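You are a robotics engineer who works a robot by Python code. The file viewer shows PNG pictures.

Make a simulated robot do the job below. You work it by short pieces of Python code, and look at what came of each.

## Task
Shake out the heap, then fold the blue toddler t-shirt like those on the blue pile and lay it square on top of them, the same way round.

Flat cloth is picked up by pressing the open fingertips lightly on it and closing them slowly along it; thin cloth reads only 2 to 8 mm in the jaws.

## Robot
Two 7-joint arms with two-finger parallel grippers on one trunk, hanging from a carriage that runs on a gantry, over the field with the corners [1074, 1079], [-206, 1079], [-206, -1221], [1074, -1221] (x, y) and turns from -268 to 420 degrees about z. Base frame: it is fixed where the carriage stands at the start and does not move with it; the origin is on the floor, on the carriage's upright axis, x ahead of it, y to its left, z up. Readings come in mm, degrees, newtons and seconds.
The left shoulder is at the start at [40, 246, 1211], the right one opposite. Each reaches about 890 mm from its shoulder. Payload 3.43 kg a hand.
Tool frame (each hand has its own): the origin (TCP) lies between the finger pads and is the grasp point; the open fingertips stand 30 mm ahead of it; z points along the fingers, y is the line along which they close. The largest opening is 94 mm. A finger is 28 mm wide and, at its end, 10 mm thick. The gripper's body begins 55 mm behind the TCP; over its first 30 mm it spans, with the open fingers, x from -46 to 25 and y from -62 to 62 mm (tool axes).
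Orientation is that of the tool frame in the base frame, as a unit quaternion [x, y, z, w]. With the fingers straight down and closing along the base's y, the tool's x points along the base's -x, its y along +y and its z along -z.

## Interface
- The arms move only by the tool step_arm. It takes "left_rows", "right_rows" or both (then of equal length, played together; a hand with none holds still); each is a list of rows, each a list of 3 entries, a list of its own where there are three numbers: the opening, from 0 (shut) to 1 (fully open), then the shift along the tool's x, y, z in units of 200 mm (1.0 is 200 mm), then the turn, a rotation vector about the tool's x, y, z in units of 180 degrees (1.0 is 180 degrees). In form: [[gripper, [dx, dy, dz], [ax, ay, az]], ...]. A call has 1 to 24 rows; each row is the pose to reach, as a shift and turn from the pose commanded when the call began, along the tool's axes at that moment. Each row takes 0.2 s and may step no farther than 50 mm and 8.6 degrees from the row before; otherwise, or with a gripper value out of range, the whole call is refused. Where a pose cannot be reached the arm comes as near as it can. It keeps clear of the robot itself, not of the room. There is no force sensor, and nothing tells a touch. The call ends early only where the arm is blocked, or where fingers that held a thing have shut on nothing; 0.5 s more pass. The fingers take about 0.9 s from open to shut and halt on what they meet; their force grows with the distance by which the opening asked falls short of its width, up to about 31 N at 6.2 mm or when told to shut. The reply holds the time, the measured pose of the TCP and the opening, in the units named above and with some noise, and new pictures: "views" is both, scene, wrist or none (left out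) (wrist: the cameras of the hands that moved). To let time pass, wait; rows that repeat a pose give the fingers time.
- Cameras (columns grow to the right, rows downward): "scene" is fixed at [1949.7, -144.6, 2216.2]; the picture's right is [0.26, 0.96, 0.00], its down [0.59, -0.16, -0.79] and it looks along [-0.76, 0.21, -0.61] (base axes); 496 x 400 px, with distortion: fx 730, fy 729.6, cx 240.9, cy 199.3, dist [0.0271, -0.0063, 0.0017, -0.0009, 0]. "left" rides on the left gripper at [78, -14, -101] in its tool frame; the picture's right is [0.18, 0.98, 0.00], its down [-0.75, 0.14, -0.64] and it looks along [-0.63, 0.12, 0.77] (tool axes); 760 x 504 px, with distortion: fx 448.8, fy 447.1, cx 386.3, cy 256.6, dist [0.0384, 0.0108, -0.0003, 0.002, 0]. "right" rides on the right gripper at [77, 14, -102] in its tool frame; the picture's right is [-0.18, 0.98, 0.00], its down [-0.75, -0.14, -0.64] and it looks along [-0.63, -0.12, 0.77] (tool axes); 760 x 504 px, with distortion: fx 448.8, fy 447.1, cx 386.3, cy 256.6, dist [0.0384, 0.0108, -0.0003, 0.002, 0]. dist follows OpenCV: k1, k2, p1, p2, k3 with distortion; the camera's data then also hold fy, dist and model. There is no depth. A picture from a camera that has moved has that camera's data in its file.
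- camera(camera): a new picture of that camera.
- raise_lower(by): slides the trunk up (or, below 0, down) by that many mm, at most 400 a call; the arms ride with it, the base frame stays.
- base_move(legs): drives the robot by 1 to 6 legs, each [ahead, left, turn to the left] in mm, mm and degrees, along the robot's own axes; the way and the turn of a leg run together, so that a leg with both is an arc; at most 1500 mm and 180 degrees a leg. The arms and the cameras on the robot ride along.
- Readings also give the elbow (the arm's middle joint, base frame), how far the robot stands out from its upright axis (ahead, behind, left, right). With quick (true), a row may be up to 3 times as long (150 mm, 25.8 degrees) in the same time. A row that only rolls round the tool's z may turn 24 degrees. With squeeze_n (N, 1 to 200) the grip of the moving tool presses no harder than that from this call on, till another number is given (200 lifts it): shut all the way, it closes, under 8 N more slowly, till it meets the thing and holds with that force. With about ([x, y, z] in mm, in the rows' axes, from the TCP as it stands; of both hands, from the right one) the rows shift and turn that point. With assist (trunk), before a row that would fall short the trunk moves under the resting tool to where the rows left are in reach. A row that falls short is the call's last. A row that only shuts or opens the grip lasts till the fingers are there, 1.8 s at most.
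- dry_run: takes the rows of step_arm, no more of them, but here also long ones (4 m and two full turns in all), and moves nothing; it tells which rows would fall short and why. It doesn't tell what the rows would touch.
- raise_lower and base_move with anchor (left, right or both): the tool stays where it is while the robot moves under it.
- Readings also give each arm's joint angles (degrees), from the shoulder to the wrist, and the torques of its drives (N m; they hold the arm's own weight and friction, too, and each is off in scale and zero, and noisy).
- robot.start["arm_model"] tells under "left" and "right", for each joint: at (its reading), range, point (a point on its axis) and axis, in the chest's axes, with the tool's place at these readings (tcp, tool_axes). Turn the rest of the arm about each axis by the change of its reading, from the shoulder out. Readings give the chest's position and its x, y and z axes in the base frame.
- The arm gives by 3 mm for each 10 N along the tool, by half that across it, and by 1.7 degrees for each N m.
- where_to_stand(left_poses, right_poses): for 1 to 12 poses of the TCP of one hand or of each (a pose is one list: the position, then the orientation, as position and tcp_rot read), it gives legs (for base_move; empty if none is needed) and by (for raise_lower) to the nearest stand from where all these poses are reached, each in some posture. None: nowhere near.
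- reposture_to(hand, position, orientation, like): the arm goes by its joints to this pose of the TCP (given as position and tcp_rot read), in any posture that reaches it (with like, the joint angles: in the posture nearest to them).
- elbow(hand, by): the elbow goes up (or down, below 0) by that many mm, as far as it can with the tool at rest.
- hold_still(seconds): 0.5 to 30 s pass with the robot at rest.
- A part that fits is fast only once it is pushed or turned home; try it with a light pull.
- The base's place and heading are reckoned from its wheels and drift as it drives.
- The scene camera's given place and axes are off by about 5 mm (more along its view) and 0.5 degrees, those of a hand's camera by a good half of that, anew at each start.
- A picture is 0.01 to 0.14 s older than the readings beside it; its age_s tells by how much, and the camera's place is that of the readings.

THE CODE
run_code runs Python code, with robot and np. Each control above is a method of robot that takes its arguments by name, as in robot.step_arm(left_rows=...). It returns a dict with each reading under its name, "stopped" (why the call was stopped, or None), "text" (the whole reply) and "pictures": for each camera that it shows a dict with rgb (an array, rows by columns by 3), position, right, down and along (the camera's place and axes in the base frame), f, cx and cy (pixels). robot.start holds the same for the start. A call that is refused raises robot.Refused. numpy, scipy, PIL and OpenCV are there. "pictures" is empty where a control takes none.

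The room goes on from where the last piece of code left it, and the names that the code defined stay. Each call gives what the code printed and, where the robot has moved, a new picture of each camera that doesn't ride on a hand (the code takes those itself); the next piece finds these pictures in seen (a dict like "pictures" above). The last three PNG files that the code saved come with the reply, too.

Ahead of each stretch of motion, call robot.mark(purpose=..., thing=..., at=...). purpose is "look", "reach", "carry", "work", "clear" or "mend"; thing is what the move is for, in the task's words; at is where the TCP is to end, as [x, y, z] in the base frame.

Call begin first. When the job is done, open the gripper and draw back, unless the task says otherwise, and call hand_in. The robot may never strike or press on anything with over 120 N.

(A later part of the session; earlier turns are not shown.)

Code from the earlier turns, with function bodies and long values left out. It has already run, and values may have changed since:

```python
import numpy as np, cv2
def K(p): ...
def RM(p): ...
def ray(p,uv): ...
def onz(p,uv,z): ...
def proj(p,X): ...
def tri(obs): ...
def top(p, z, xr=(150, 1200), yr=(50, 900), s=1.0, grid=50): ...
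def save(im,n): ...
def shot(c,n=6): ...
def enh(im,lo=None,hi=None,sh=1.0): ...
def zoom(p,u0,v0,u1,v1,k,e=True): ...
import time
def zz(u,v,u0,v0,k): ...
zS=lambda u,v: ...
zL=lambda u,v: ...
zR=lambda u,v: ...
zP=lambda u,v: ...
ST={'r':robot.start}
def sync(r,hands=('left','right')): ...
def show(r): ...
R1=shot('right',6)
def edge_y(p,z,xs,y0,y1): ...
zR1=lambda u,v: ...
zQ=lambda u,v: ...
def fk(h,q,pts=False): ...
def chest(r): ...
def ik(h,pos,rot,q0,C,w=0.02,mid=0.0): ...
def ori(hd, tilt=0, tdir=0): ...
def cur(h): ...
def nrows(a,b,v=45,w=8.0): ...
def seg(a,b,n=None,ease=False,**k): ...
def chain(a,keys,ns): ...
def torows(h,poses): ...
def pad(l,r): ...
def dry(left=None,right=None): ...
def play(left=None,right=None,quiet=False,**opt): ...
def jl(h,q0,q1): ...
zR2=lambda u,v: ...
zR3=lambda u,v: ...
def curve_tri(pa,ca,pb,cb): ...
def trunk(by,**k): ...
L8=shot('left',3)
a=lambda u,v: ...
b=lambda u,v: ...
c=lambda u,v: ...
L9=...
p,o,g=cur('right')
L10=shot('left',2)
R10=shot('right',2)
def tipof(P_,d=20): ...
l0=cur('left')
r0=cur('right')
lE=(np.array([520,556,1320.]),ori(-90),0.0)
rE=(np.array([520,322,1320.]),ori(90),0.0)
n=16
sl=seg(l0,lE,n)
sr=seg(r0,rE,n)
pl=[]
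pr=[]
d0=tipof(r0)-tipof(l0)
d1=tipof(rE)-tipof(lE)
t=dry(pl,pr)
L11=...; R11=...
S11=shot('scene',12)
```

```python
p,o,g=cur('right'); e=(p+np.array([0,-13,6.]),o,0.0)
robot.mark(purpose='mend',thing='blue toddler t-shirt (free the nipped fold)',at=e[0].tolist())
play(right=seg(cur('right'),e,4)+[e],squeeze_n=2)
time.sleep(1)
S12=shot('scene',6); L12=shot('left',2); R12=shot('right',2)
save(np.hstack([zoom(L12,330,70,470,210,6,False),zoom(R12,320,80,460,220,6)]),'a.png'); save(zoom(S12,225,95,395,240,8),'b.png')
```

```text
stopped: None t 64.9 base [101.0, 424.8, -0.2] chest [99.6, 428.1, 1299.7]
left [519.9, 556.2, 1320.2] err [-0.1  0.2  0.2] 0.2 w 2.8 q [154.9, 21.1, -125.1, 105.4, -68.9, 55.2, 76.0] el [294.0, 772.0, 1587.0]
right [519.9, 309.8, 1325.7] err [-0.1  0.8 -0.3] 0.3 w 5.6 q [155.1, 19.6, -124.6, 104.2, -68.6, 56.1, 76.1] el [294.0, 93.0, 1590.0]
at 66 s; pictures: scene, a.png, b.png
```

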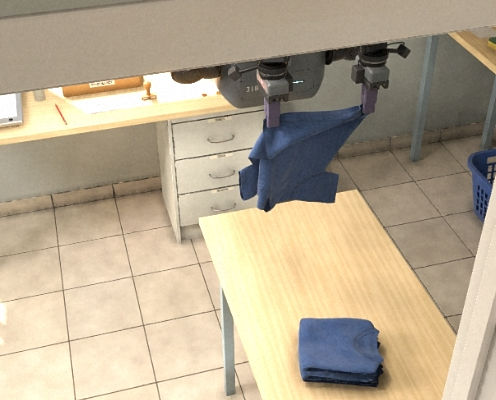

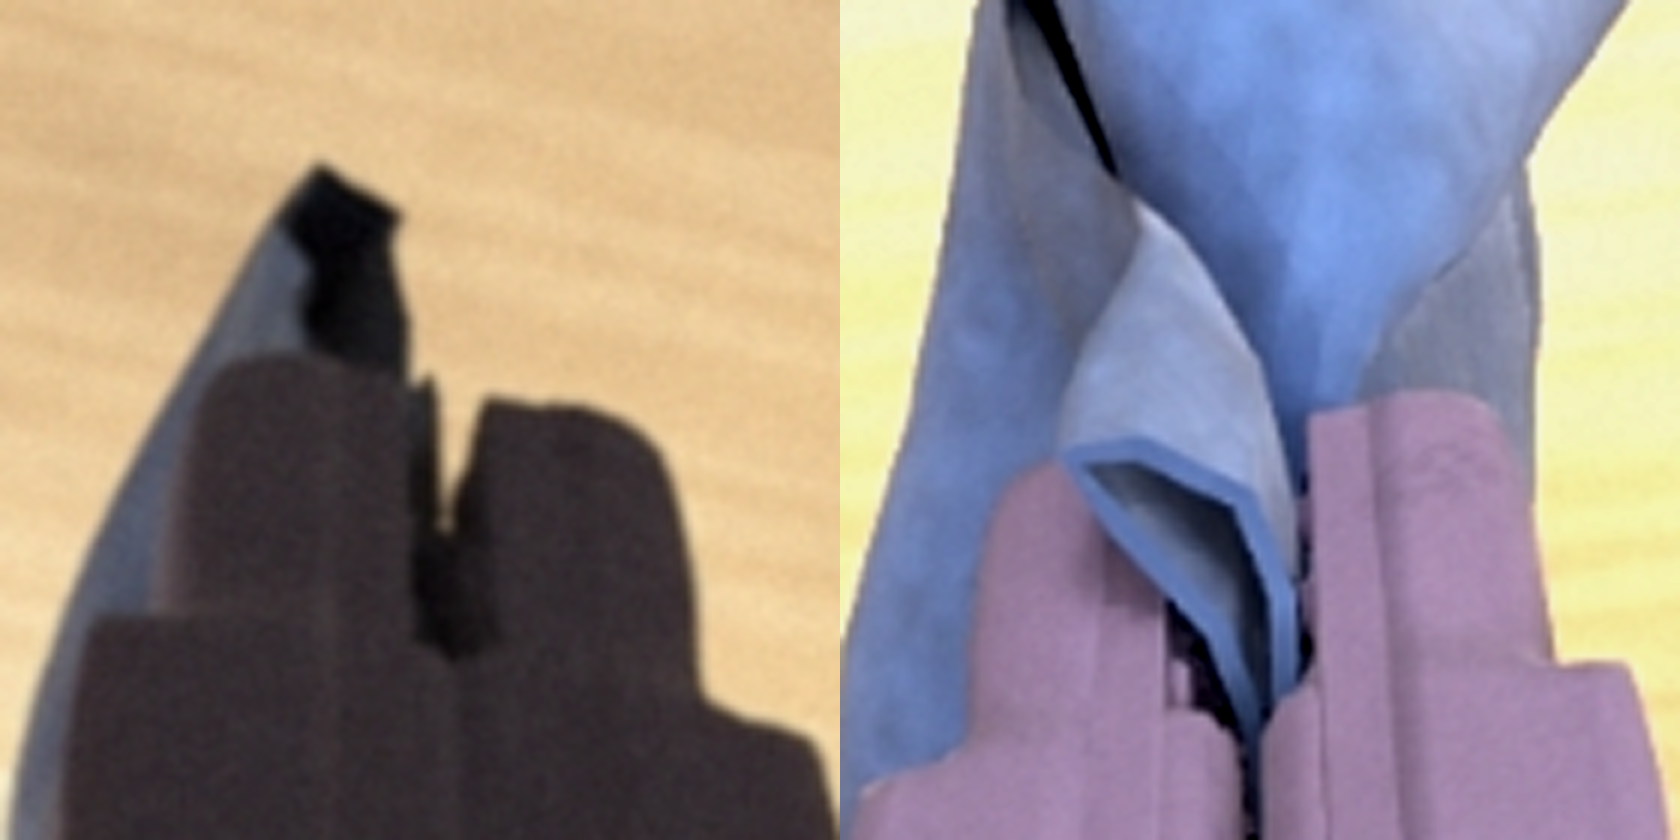

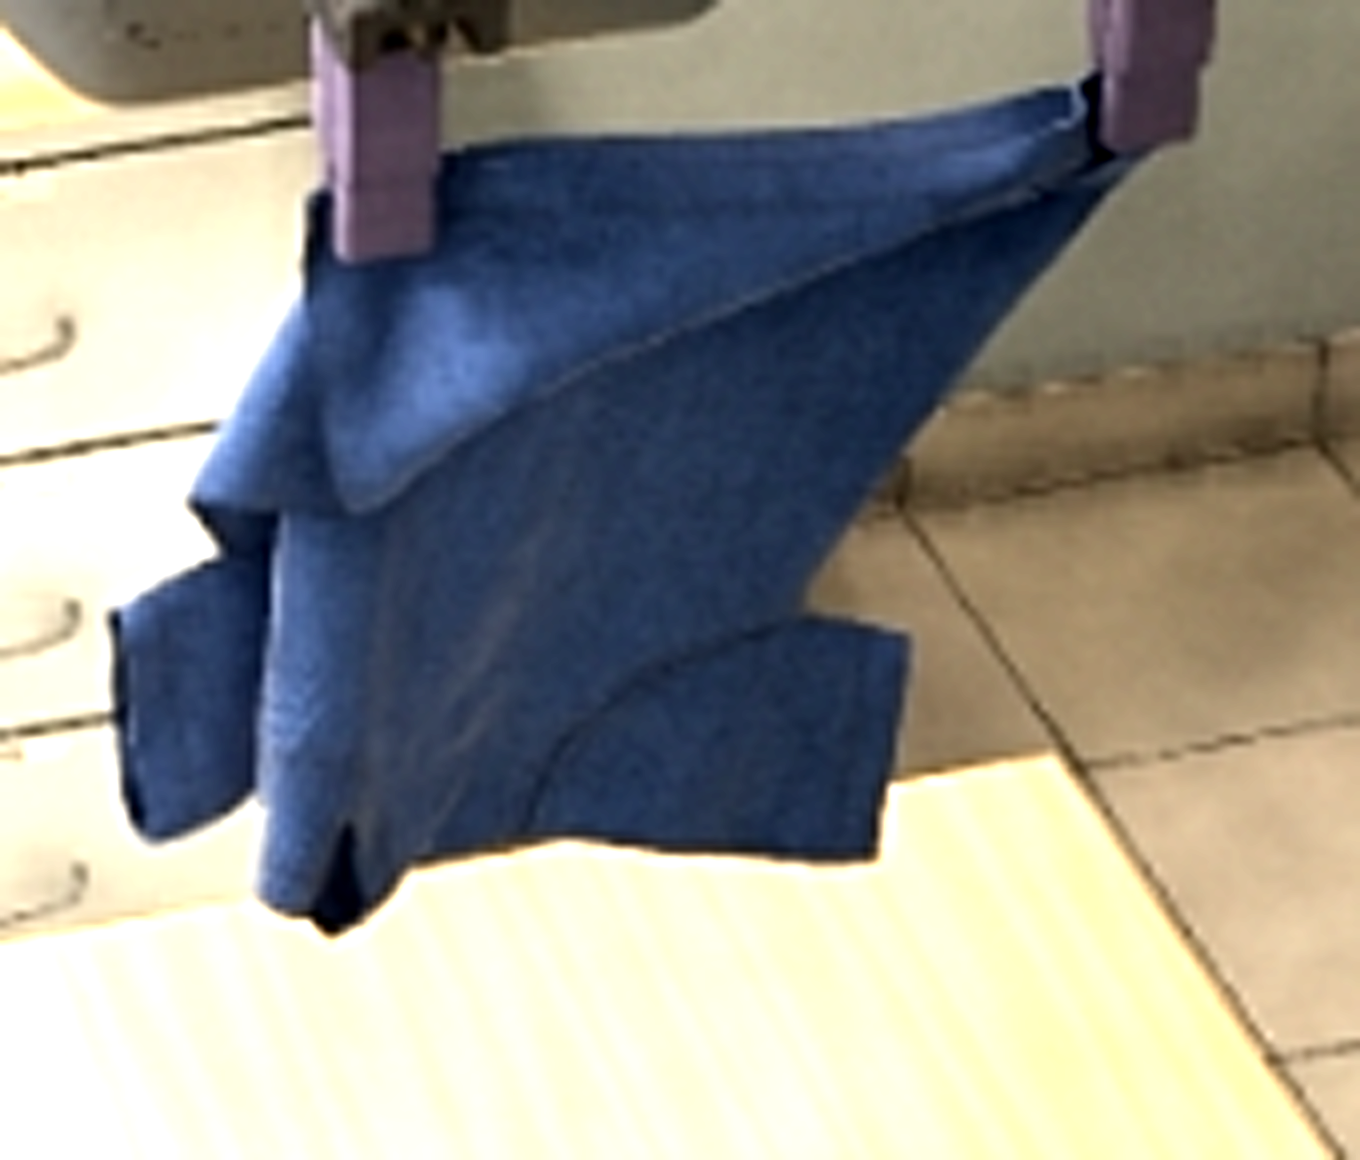

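```python
p,o,g=cur('right'); U=np.array([0,0,1.])
rows=[(p+U*dz,o,0.0) for dz in (0,-60,-60,35,35,-60,-60,35,35,0,0)]
robot.mark(purpose='work',thing='blue toddler t-shirt (shake out)',at=p.tolist())
play(right=rows,squeeze_n=1,quick=True)
time.sleep(1.5)
S12=shot('scene',6); L12=shot('left',2); R12=shot('right',2)
save(np.hstack([zoom(L12,330,70,470,210,6,False),zoom(R12,320,80,460,220,6)]),'a.png'); save(zoom(S12,225,95,405,270,7),'b.png')
```

```text
stopped: None t 68.3 base [101.0, 424.8, -0.2] chest [99.6, 428.2, 1300.0]
left [519.9, 556.5, 1320.1] err [-0.1  0.5  0.1] 0.4 w 2.8 q [154.9, 21.0, -125.1, 105.4, -68.9, 55.2, 75.9] el [294.0, 772.0, 1587.0]
right [519.8, 309.5, 1325.6] err [-0.2  0.5 -0.4] 0.2 w 3.1 q [154.6, 19.6, -124.1, 103.9, -69.6, 56.1, 75.6] el [296.0, 93.0, 1589.0]
at 71 s; pictures: scene, a.png, b.png
```

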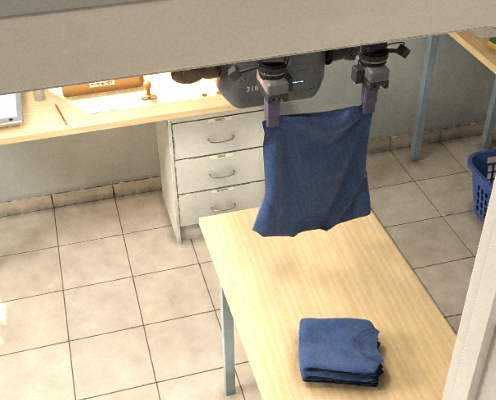

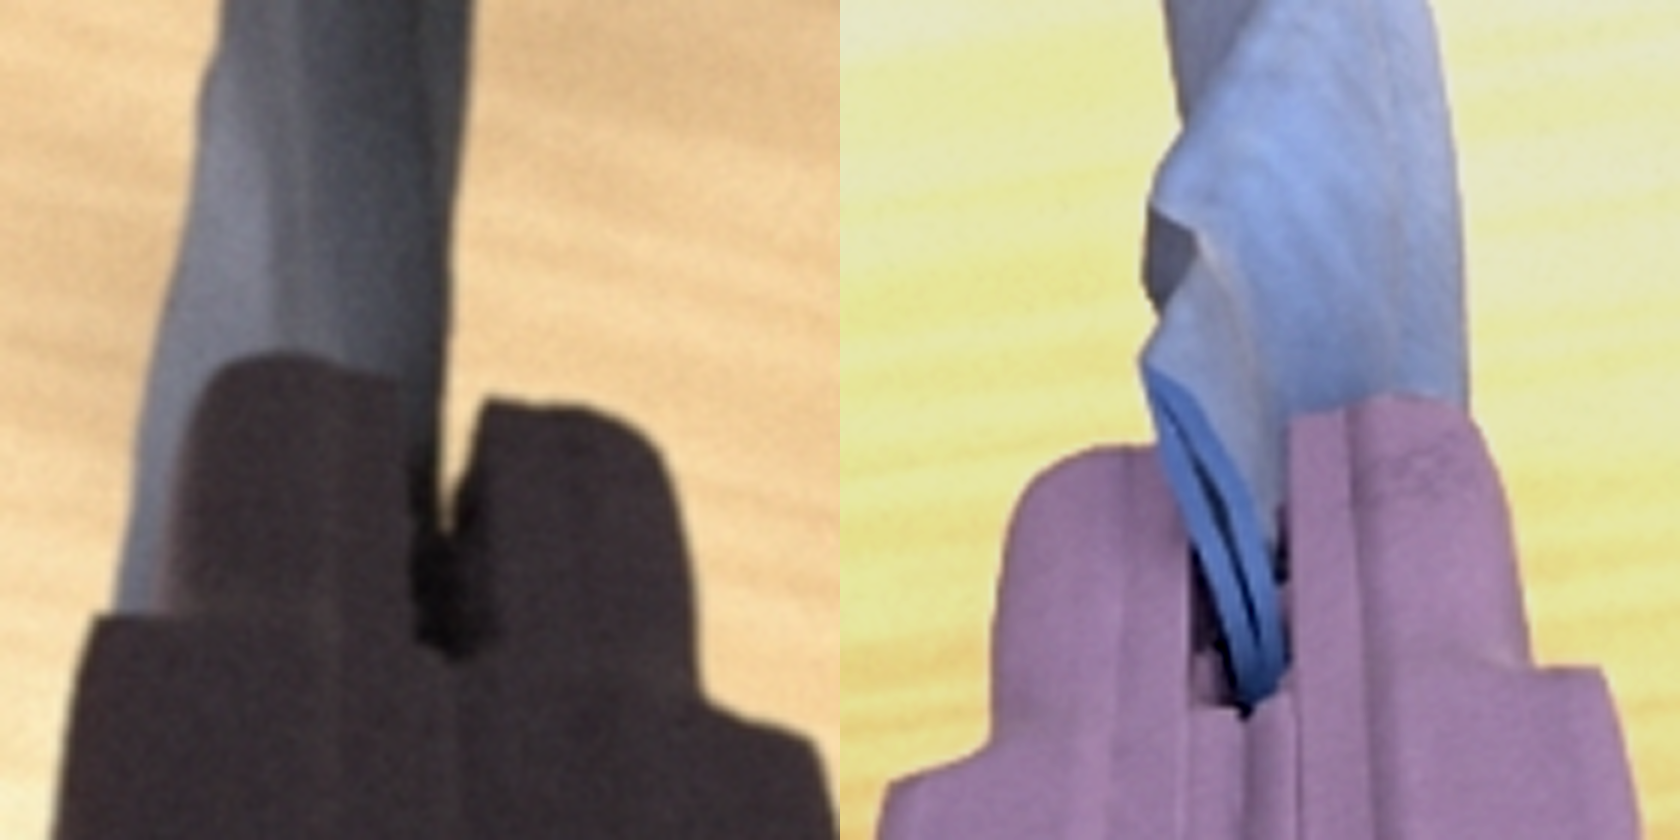

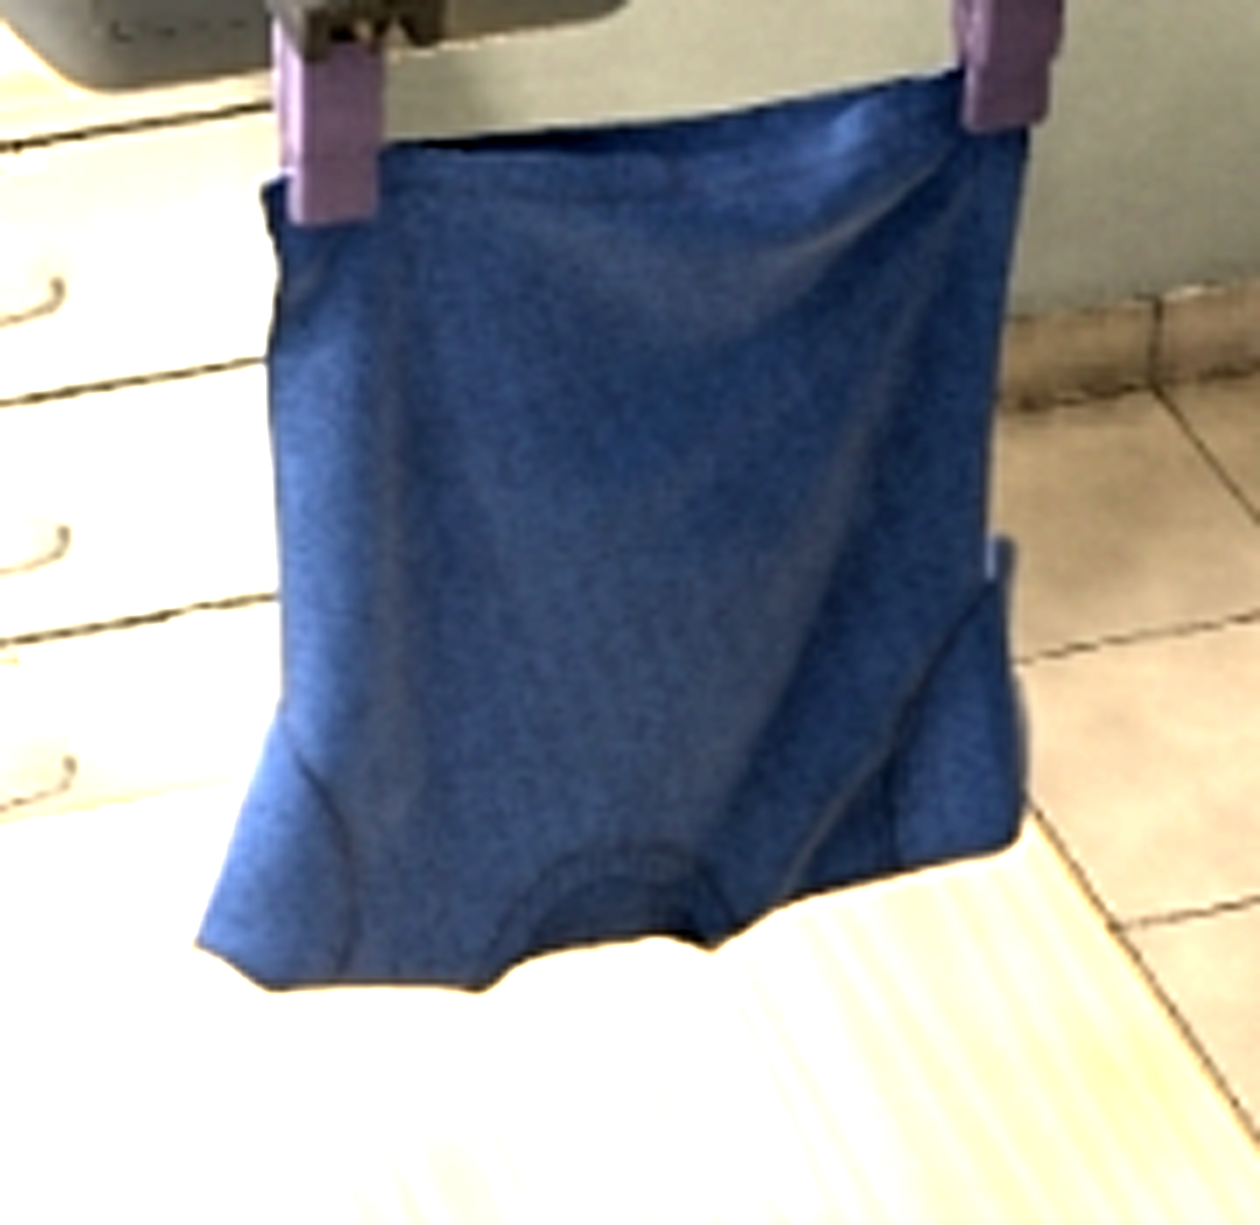

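```python
from scipy.interpolate import PchipInterpolator, CubicSpline
def tp(tip,o,g): return (np.array(tip,float)-30*o.as_matrix()[:,2],o,g)
robot.mark(purpose='work',thing='blue toddler t-shirt (lay it flat, face down)',at=[686,312,856])
trunk(-75); C=chest(ST['r'])
yl,yr=561,312
key=np.array([[0,520,1215,0],[4,400,1200,16],[8,305,1185,30],[10,312,1172,30],[12,350,1138,30],[15,440,1062,28],[18,540,972,24],[21,620,890,18],[23,662,848,14],[25,680,827,12]],float)
f=PchipInterpolator(key[:,0],key[:,1:]); pl=[];pr=[]
l0=cur('left'); r0=cur('right')
for i in range(1,25):
    x,z,ph=f(i*25/24); t=min(1,i/6)
    pl.append(tp((x,l0[0][1]*(1-t)+yl*t,z),ori(-90,ph,180),0.0))
    pr.append(tp((x,r0[0][1]*(1-t)+yr*t,z+6*(1-t)),ori(90,ph,180),0.0))
print(max(np.linalg.norm(pl[i+1][0]-pl[i][0]) for i in range(23)))
t=dry(pl,pr)
```

```text
stopped: None t 72.5 base [101.0, 424.8, -0.2] chest [99.6, 428.2, 1225.6]
left [520.3, 556.6, 1245.7] err [0.3 0.6 0.7] 0.3 w 2.8 q [154.9, 20.9, -125.3, 105.3, -68.8, 55.2, 75.9] el [294.0, 771.0, 1513.0]
right [520.0, 309.5, 1251.4] err [0.  0.5 0.4] 0.2 w 3.1 q [155.1, 19.4, -124.8, 104.1, -68.7, 56.4, 76.0] el [294.0, 94.0, 1516.0]
47.36479591054731
every row is in reach
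at 73 s; pictures: scene
```

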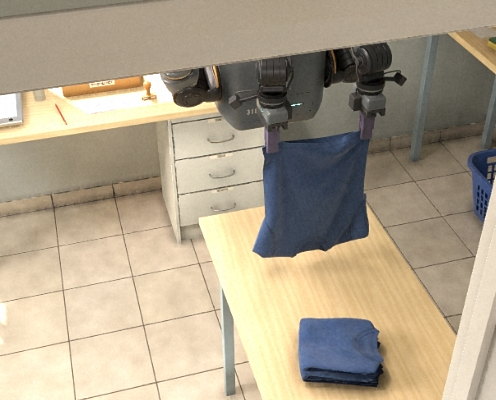

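```python
S13=seen['scene']
def onx(p,uv,x):
    d=ray(p,uv); return p['position']+d*((x-p['position'][0])/d[:,:1])
q=onx(S13,[(293,256),(326,249),(273,152)],520); print(q)
Lh=q[2,2]-q[0,2]; print('hang',Lh)
assert 1185-Lh-10>822
play(pl,pr,squeeze_n=200)
time.sleep(1)
S14=shot('scene',6); L14=shot('left',3); R14=shot('right',2)
save(top(S14,820,(230,800),(150,720),1.8),'a.png'); save(L14['rgb'],'b.png'); save(R14['rgb'],'c.png')
```

```text
[[ 520.   396.7  833.1]
 [ 520.   494.9  836.4]
 [ 520.   327.7 1197.6]]
hang 364.44632973658963
Traceback (most recent call last):
  File "code43", line 7, in <module>
    assert 1185-Lh-10>822
           ^^^^^^^^^^^^^^
AssertionError
at 73 s; pictures: none, as the robot has not moved
```

```python
key=np.array([[0,520,1215,0],[4,395,1217,16],[7.5,295,1210,30],[9,300,1196,30],[11,335,1160,30],[14,425,1085,28],[17,520,1000,25],[20,605,918,20],[22,655,865,15],[24,684,828,12]],float)
f=PchipInterpolator(key[:,0],key[:,1:]); pl=[];pr=[]
l0=cur('left'); r0=cur('right')
for i in range(1,25):
    x,z,ph=f(i); t=min(1,i/6)
    pl.append(tp((x,l0[0][1]*(1-t)+yl*t,z),ori(-90,ph,180),0.0))
    pr.append(tp((x,r0[0][1]*(1-t)+yr*t,z+6*(1-t)),ori(90,ph,180),0.0))
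print(max(np.linalg.norm(pl[i+1][0]-pl[i][0]) for i in range(23)))
t=dry(pl,pr)
if 'every row' in t:
    play(pl,pr,squeeze_n=200)
    time.sleep(1)
    S14=shot('scene',6); L14=shot('left',3); R14=shot('right',2)
    save(top(S14,820,(230,800),(150,720),1.8),'a.png'); save(L14['rgb'],'b.png'); save(R14['rgb'],'c.png')
```

```text
42.76318441297792
every row is in reach
stopped: None t 78.3 base [101.0, 424.8, -0.2] chest [99.7, 428.2, 1225.8]
left [690.4, 561.6, 857.6] err [0.2 0.6 0.3] 0.5 w 2.8 q [93.5, 0.5, -134.8, 46.4, -66.3, 41.6, 48.2] el [479.0, 655.0, 1224.0]
right [690.3, 312.7, 858.4] err [0.1 0.7 1.1] 0.2 w 2.4 q [93.1, -1.5, -134.3, 45.2, -66.6, 41.4, 49.4] el [478.0, 213.0, 1222.0]
at 79 s; pictures: scene, a.png, b.png, c.png
```

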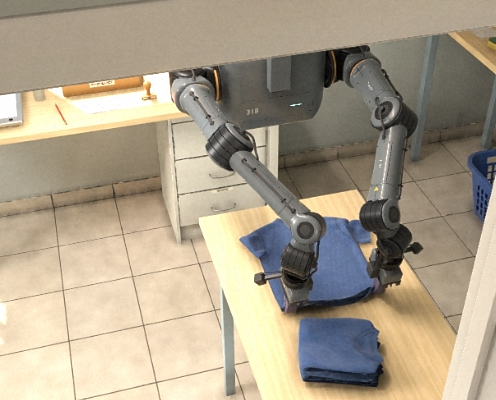

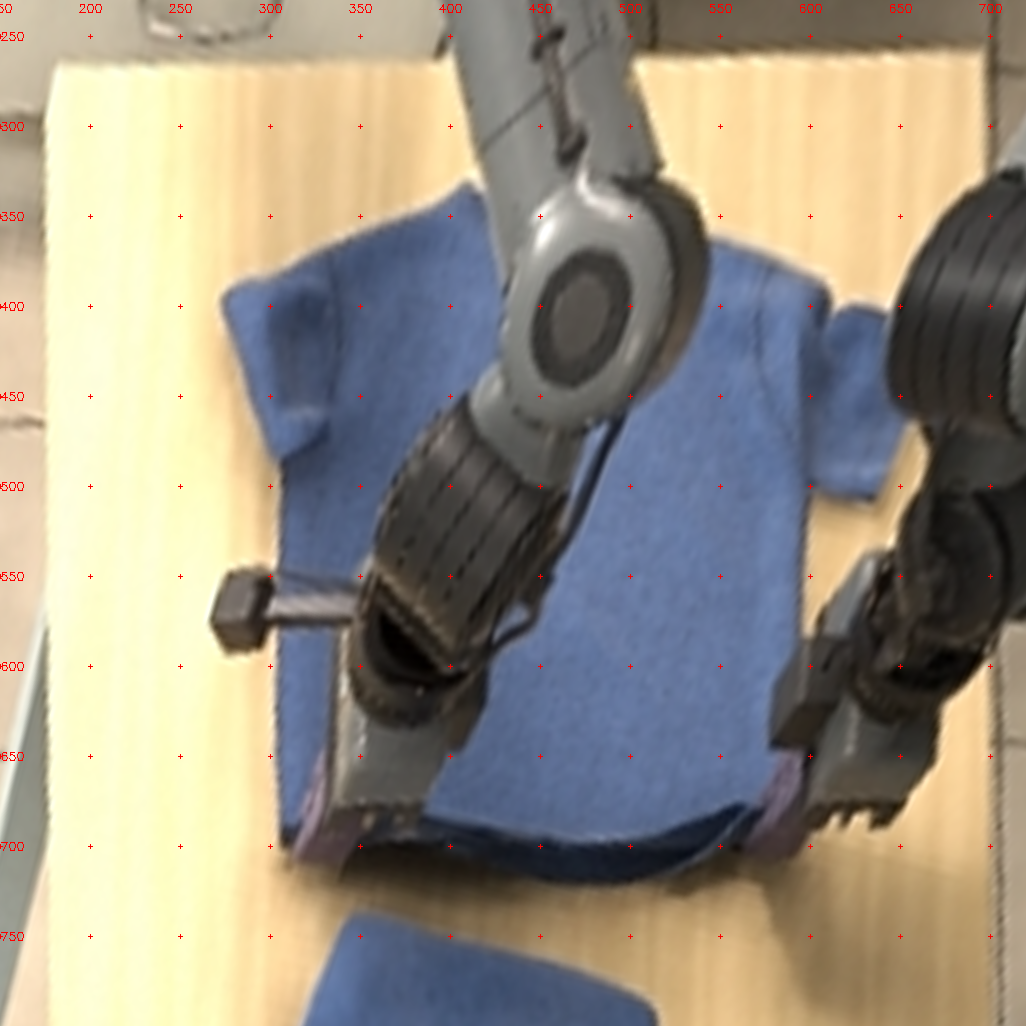

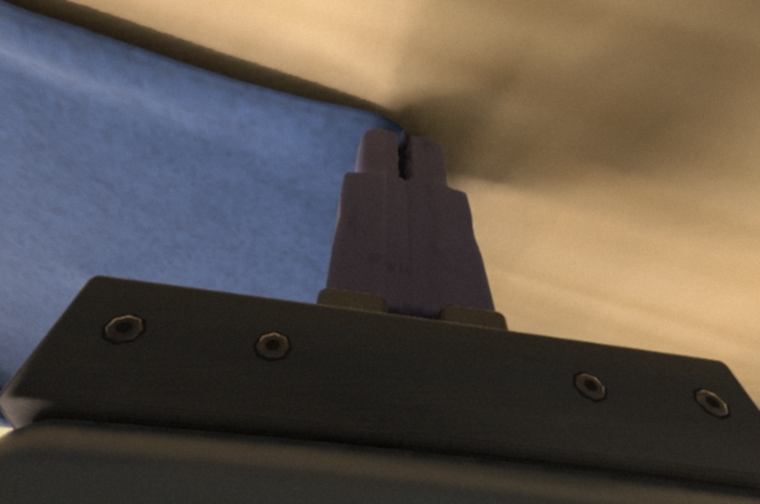

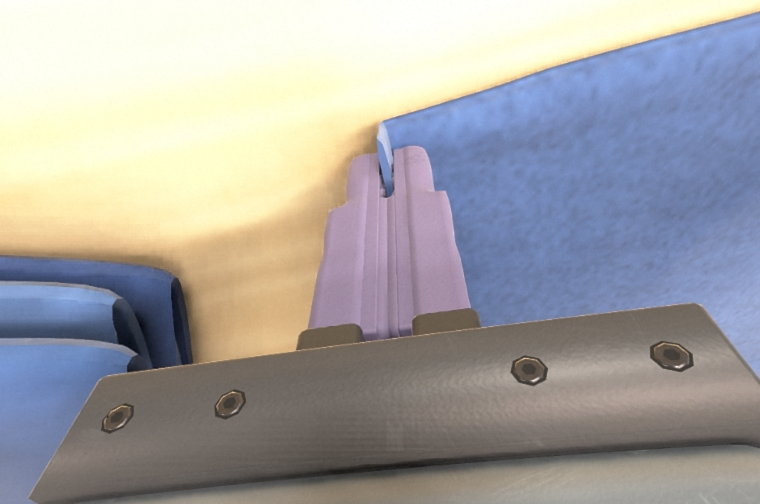

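```python
l0=cur('left'); r0=cur('right')
def rel(P_,d,g): return (P_[0]+np.array(d,float),P_[1],g)
lE=(np.array([560,600,1090.]),ori(-100),0.5); rE=(np.array([450,330,1110.]),ori(100),0.5)
pl=[rel(l0,(0,0,0),0.3)]*2+chain(rel(l0,(0,0,0),0.3),[rel(l0,(6,0,45),0.4),lE],[2,9])
pr=[rel(r0,(0,0,0),0.3)]*2+chain(rel(r0,(0,0,0),0.3),[rel(r0,(6,0,45),0.4),rE],[2,9])
t=dry(pl,pr)
if 'every row' in t:
    robot.mark(purpose='clear',thing='blue toddler t-shirt',at=rE[0].tolist())
    play(pl,pr)
    S15=shot('scene',6); L15=shot('left',4); R15=shot('right',3)
    save(np.hstack([top(p,820,(280,780),(190,700),1.6) for p in (L15,R15)]),'a.png'); save(L15['rgb'],'b.png'); save(R15['rgb'],'c.png')
```

```text
every row is in reach
stopped: None t 82.8 base [101.0, 424.8, -0.2] chest [99.8, 428.2, 1225.0]
left [559.7, 600.6, 1089.7] err [-0.3  0.6 -0.3] 0.3 w 45.8 q [130.2, 31.8, -119.7, 110.0, -72.2, 28.9, 64.1] el [381.0, 830.0, 1408.0]
right [449.9, 330.5, 1110.5] err [-0.1  0.5  0.5] 0.2 w 45.5 q [133.7, 27.9, -107.6, 127.6, -69.2, 32.4, 89.7] el [373.0, 50.0, 1435.0]
at 83 s; pictures: scene, a.png, b.png, c.png
```

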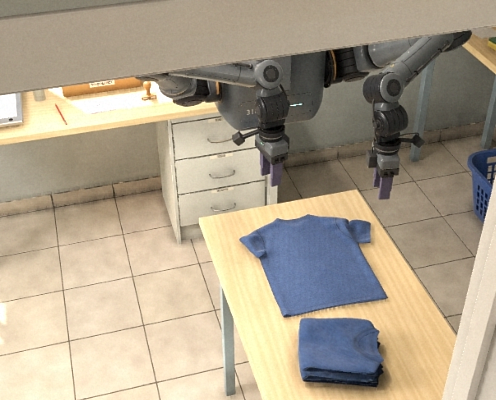

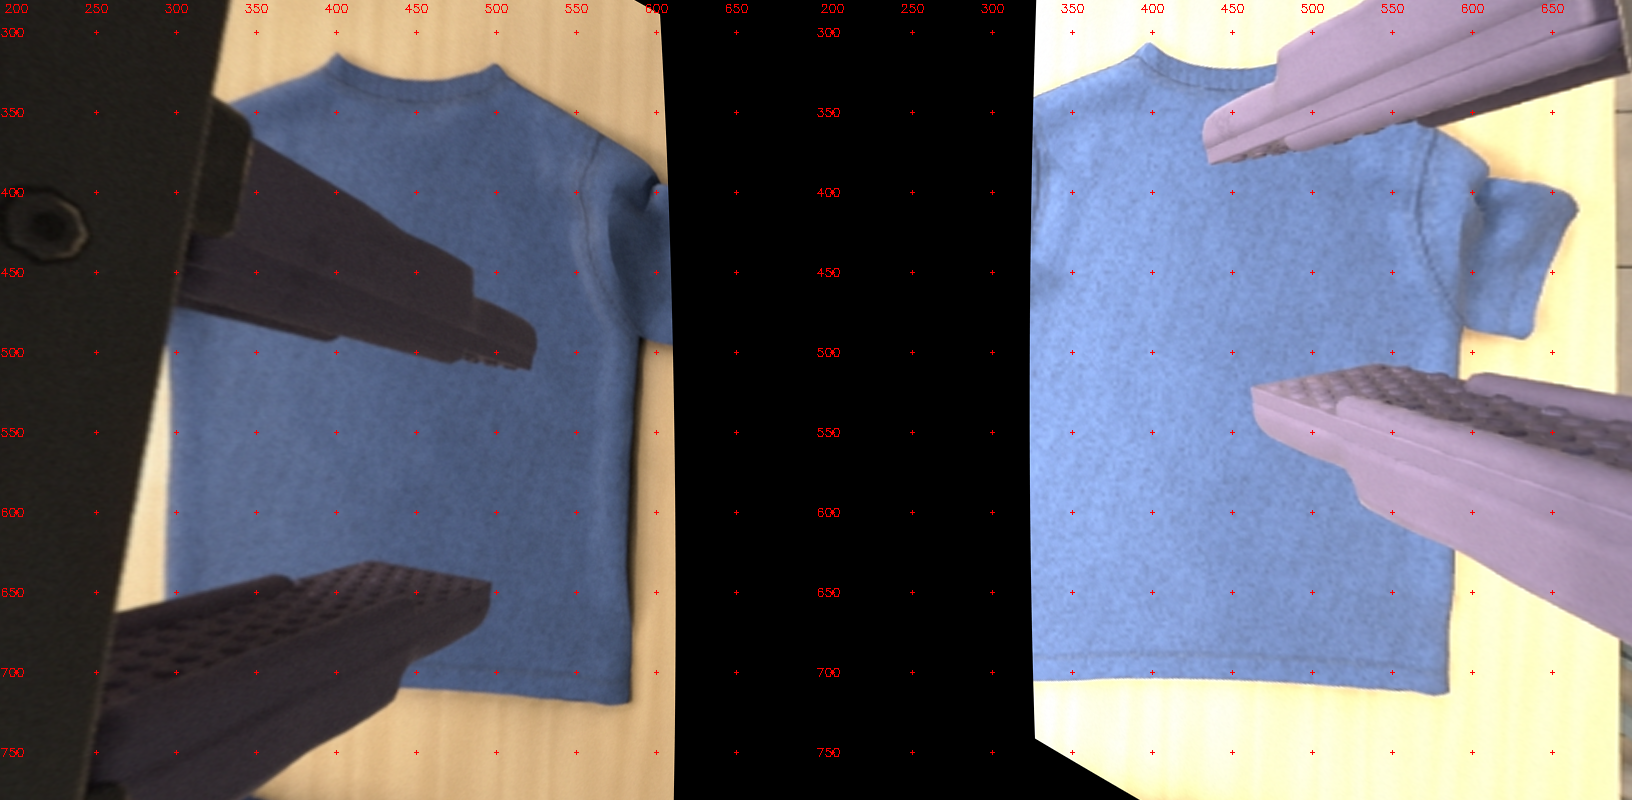

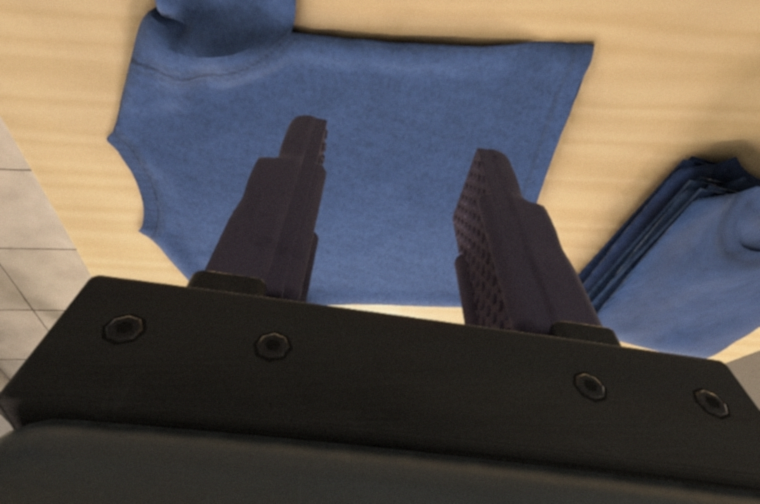

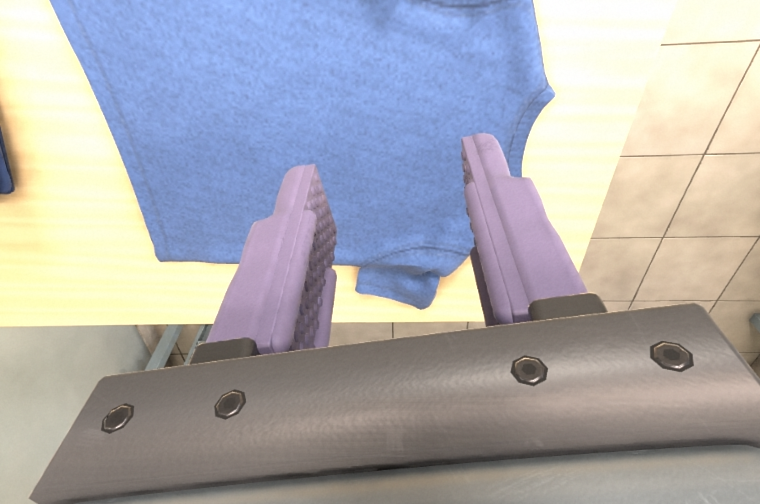

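```python
S15=shot('scene',16)
save(enh(top(S15,820,(280,780),(220,700),2.2)),'a.png')
ims=[top(p,866,(740,1020),(240,540),2.2) for p in (L8,L9,L11)]
ims2=[top(p,866,(740,1020),(240,540),2.2) for p in (R11,R1,S15)]
save(np.vstack([np.hstack(ims),np.hstack(ims2)]),'b.png')
save(np.hstack([zoom(L11,510,60,720,250,4),cv2.resize(zoom(R11,5,0,215,190,4),(840,760))]),'c.png')
```

```text
at 83 s; pictures: a.png, b.png, c.png
```

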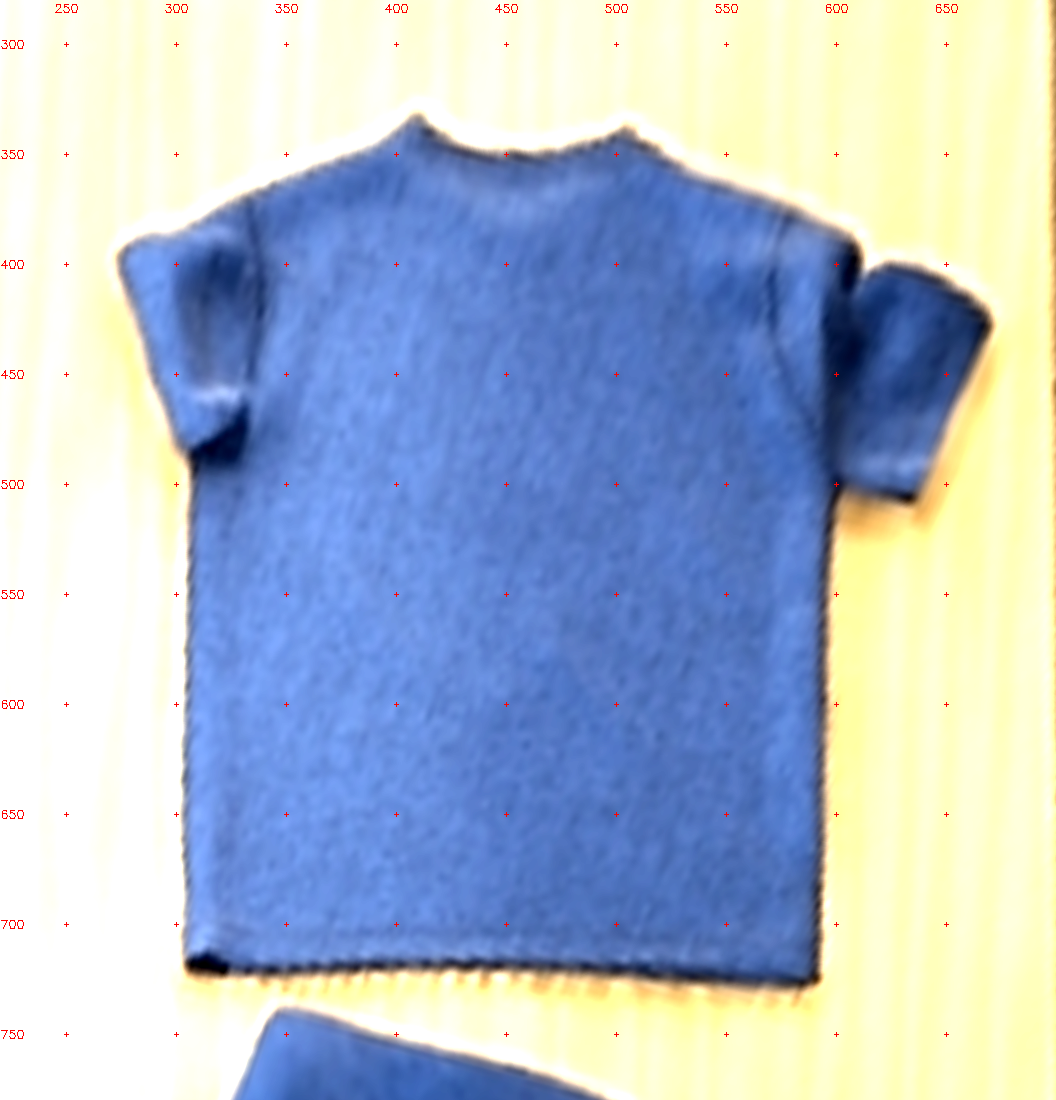

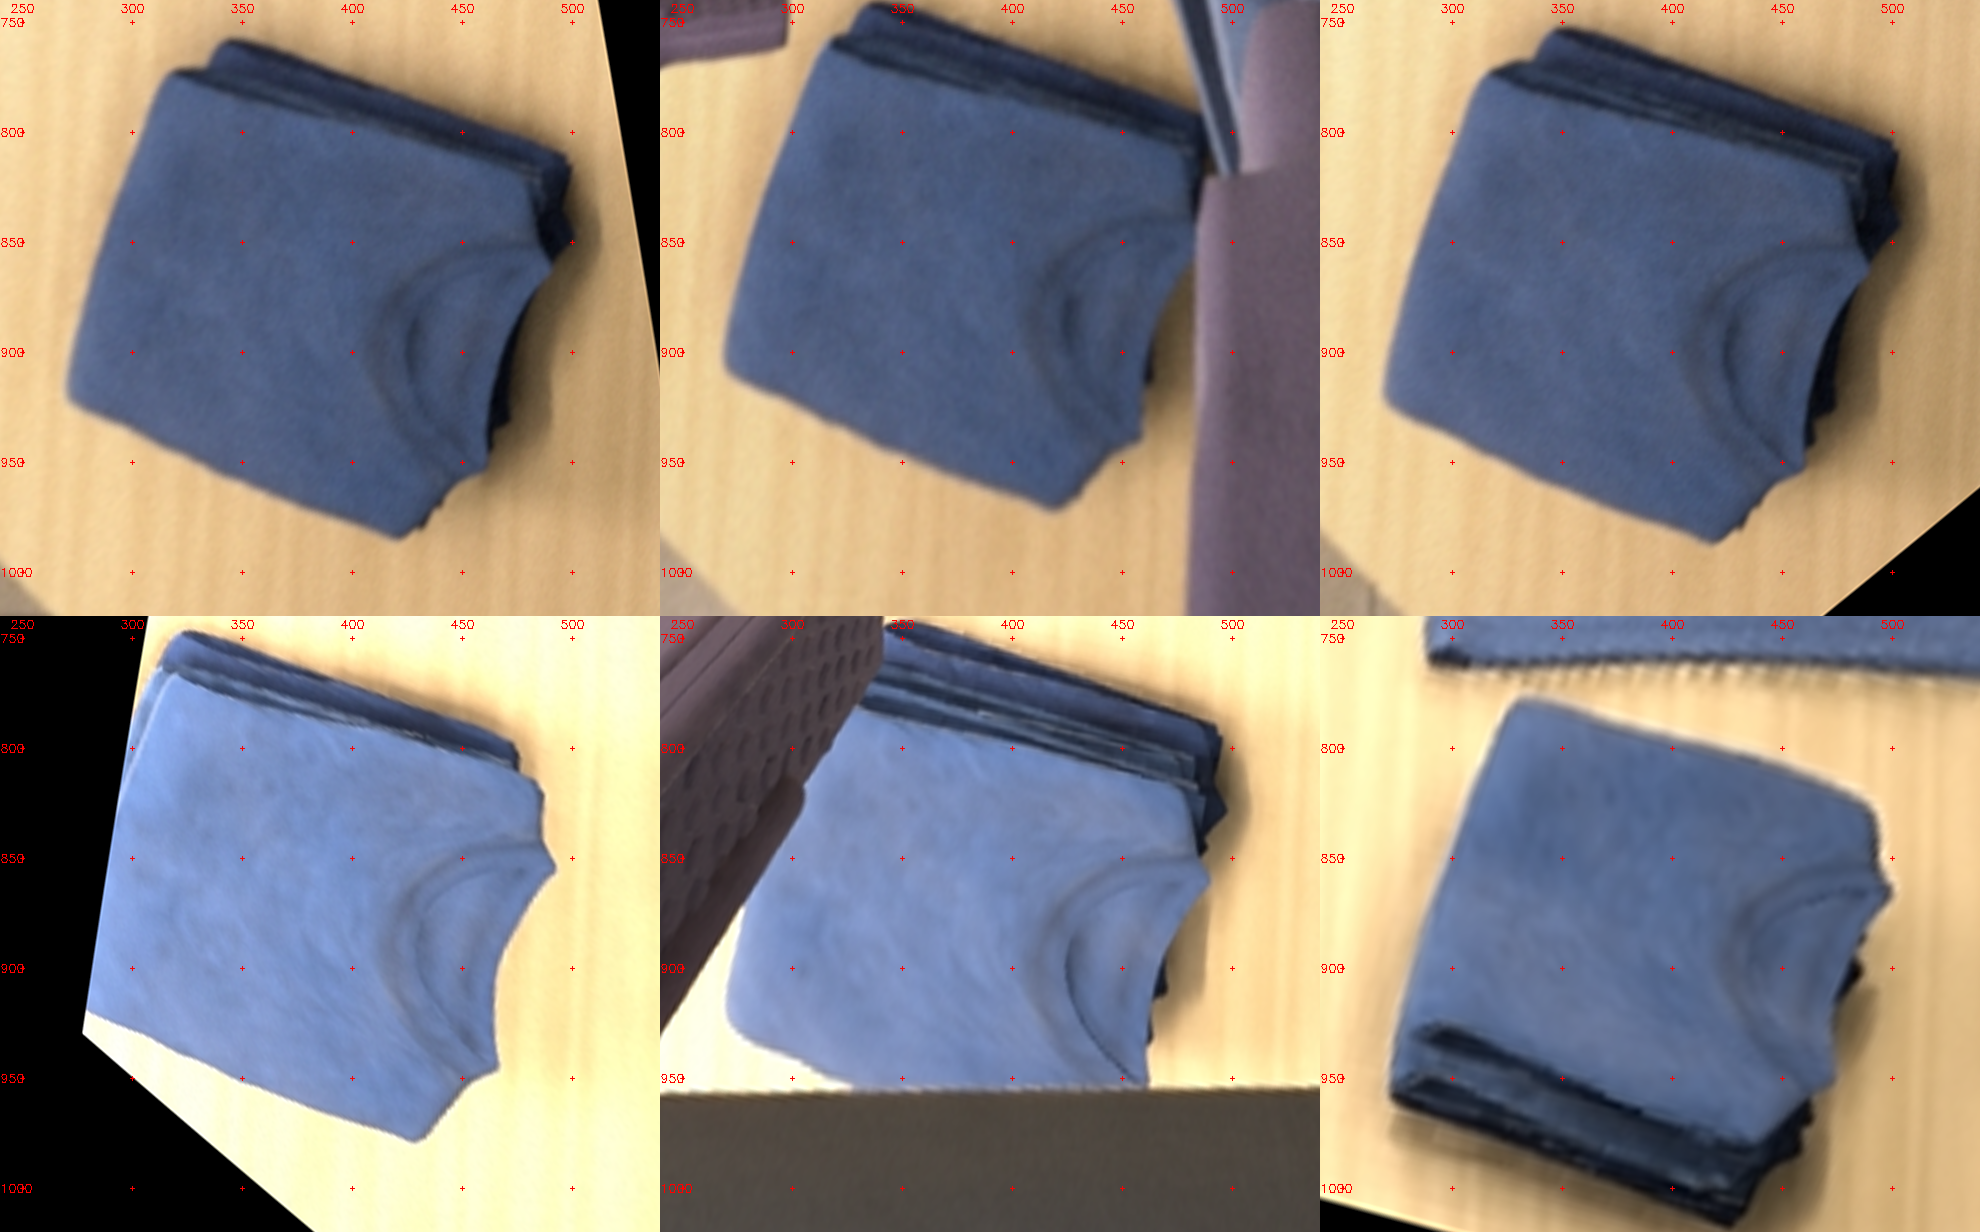

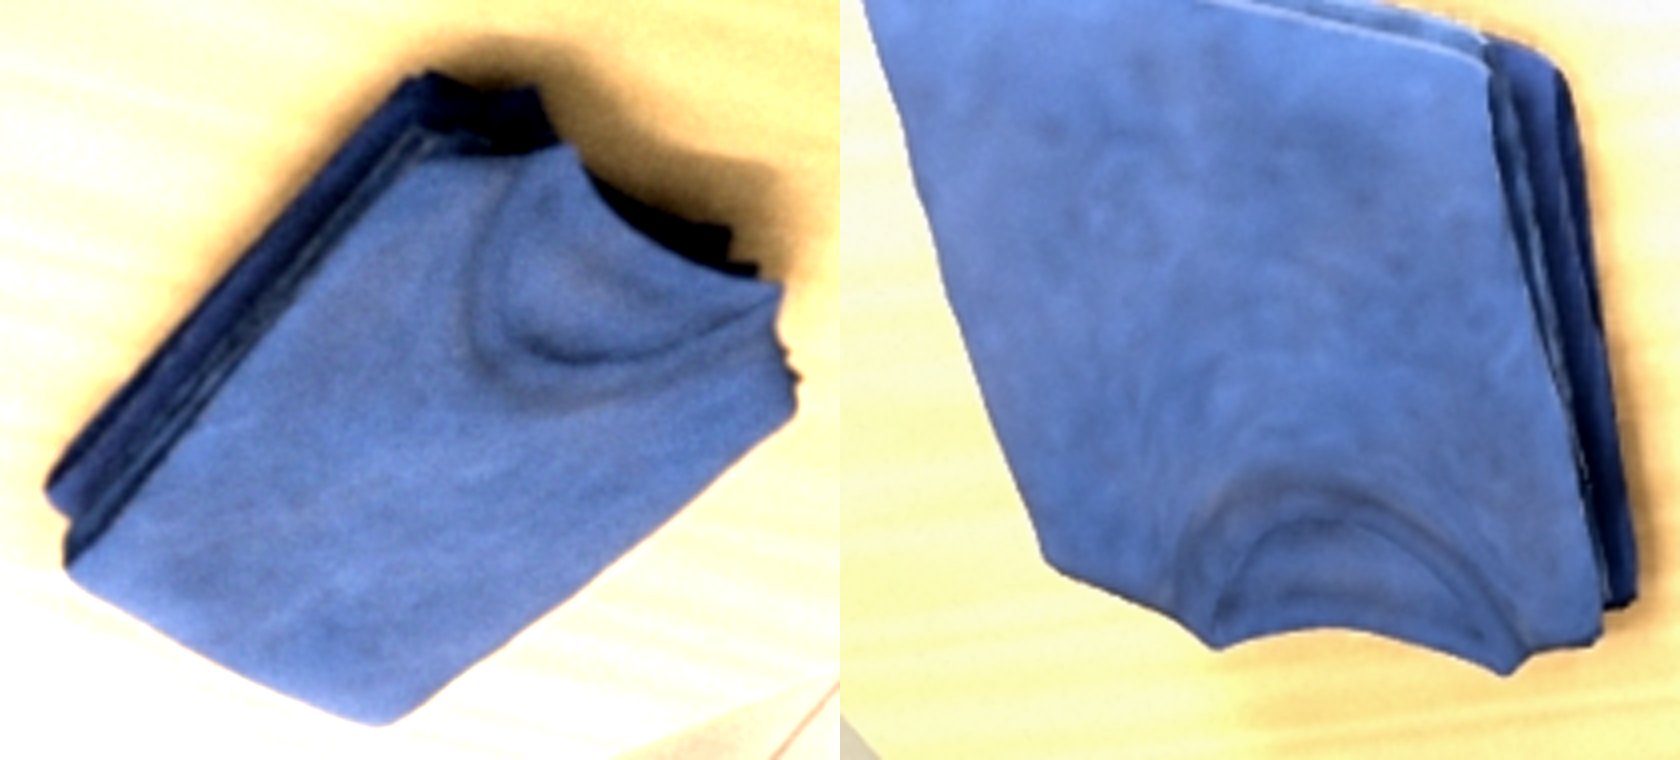

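```python
def goto(x,y,hd,**k):
    r=ST['r']; c,A=chest(r); h0=np.arctan2(A[1,0],A[0,0]); th=np.radians(hd)-h0; th=(th+np.pi)%(2*np.pi)-np.pi
    d=A[:2,:2].T@(np.array([x,y])-c[:2])
    V=np.eye(2) if abs(th)<1e-3 else np.array([[np.sin(th),-(1-np.cos(th))],[1-np.cos(th),np.sin(th)]])/th
    al=np.linalg.solve(V,d); leg=[float(al[0]),float(al[1]),float(np.degrees(th))]; print('leg',np.round(leg,1))
    r=robot.base_move(legs=[leg],**k); ST['r']=r; sync(r); show(r); print(r['chest axes']); return r
robot.mark(purpose='reach',thing='blue toddler t-shirt (left side and sleeve)',at=[459,600,1110])
r=goto(557,950,-90); C=chest(r)
S16=shot('scene',6); L16=shot('left',4); R16=shot('right',3)
save(np.hstack([top(p,820,(280,780),(190,700),1.6) for p in (L16,R16)]),'a.png'); save(L16['rgb'],'b.png'); save(R16['rgb'],'c.png')
```

```text
leg [-50.7 768.9 -90. ]
stopped: None t 87.2 base [556.3, 941.9, -91.0] chest [556.3, 941.4, 1225.0]
left [721.6, 478.8, 1089.6] err [0. 0. 0.] 0.0 w 45.8 q [130.1, 31.7, -119.7, 109.8, -72.3, 29.0, 64.0] el [953.0, 654.0, 1408.0]
right [453.4, 592.8, 1109.8] err [0. 0. 0.] 0.0 w 45.5 q [133.6, 27.9, -107.6, 127.5, -69.2, 32.4, 89.7] el [174.0, 674.0, 1434.0]
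[[-0.0152, -0.9999, 0.0], [0.9999, -0.0152, 0.0001], [-0.0001, 0.0, 1.0]]
at 87 s; pictures: scene, a.png, b.png, c.png
```

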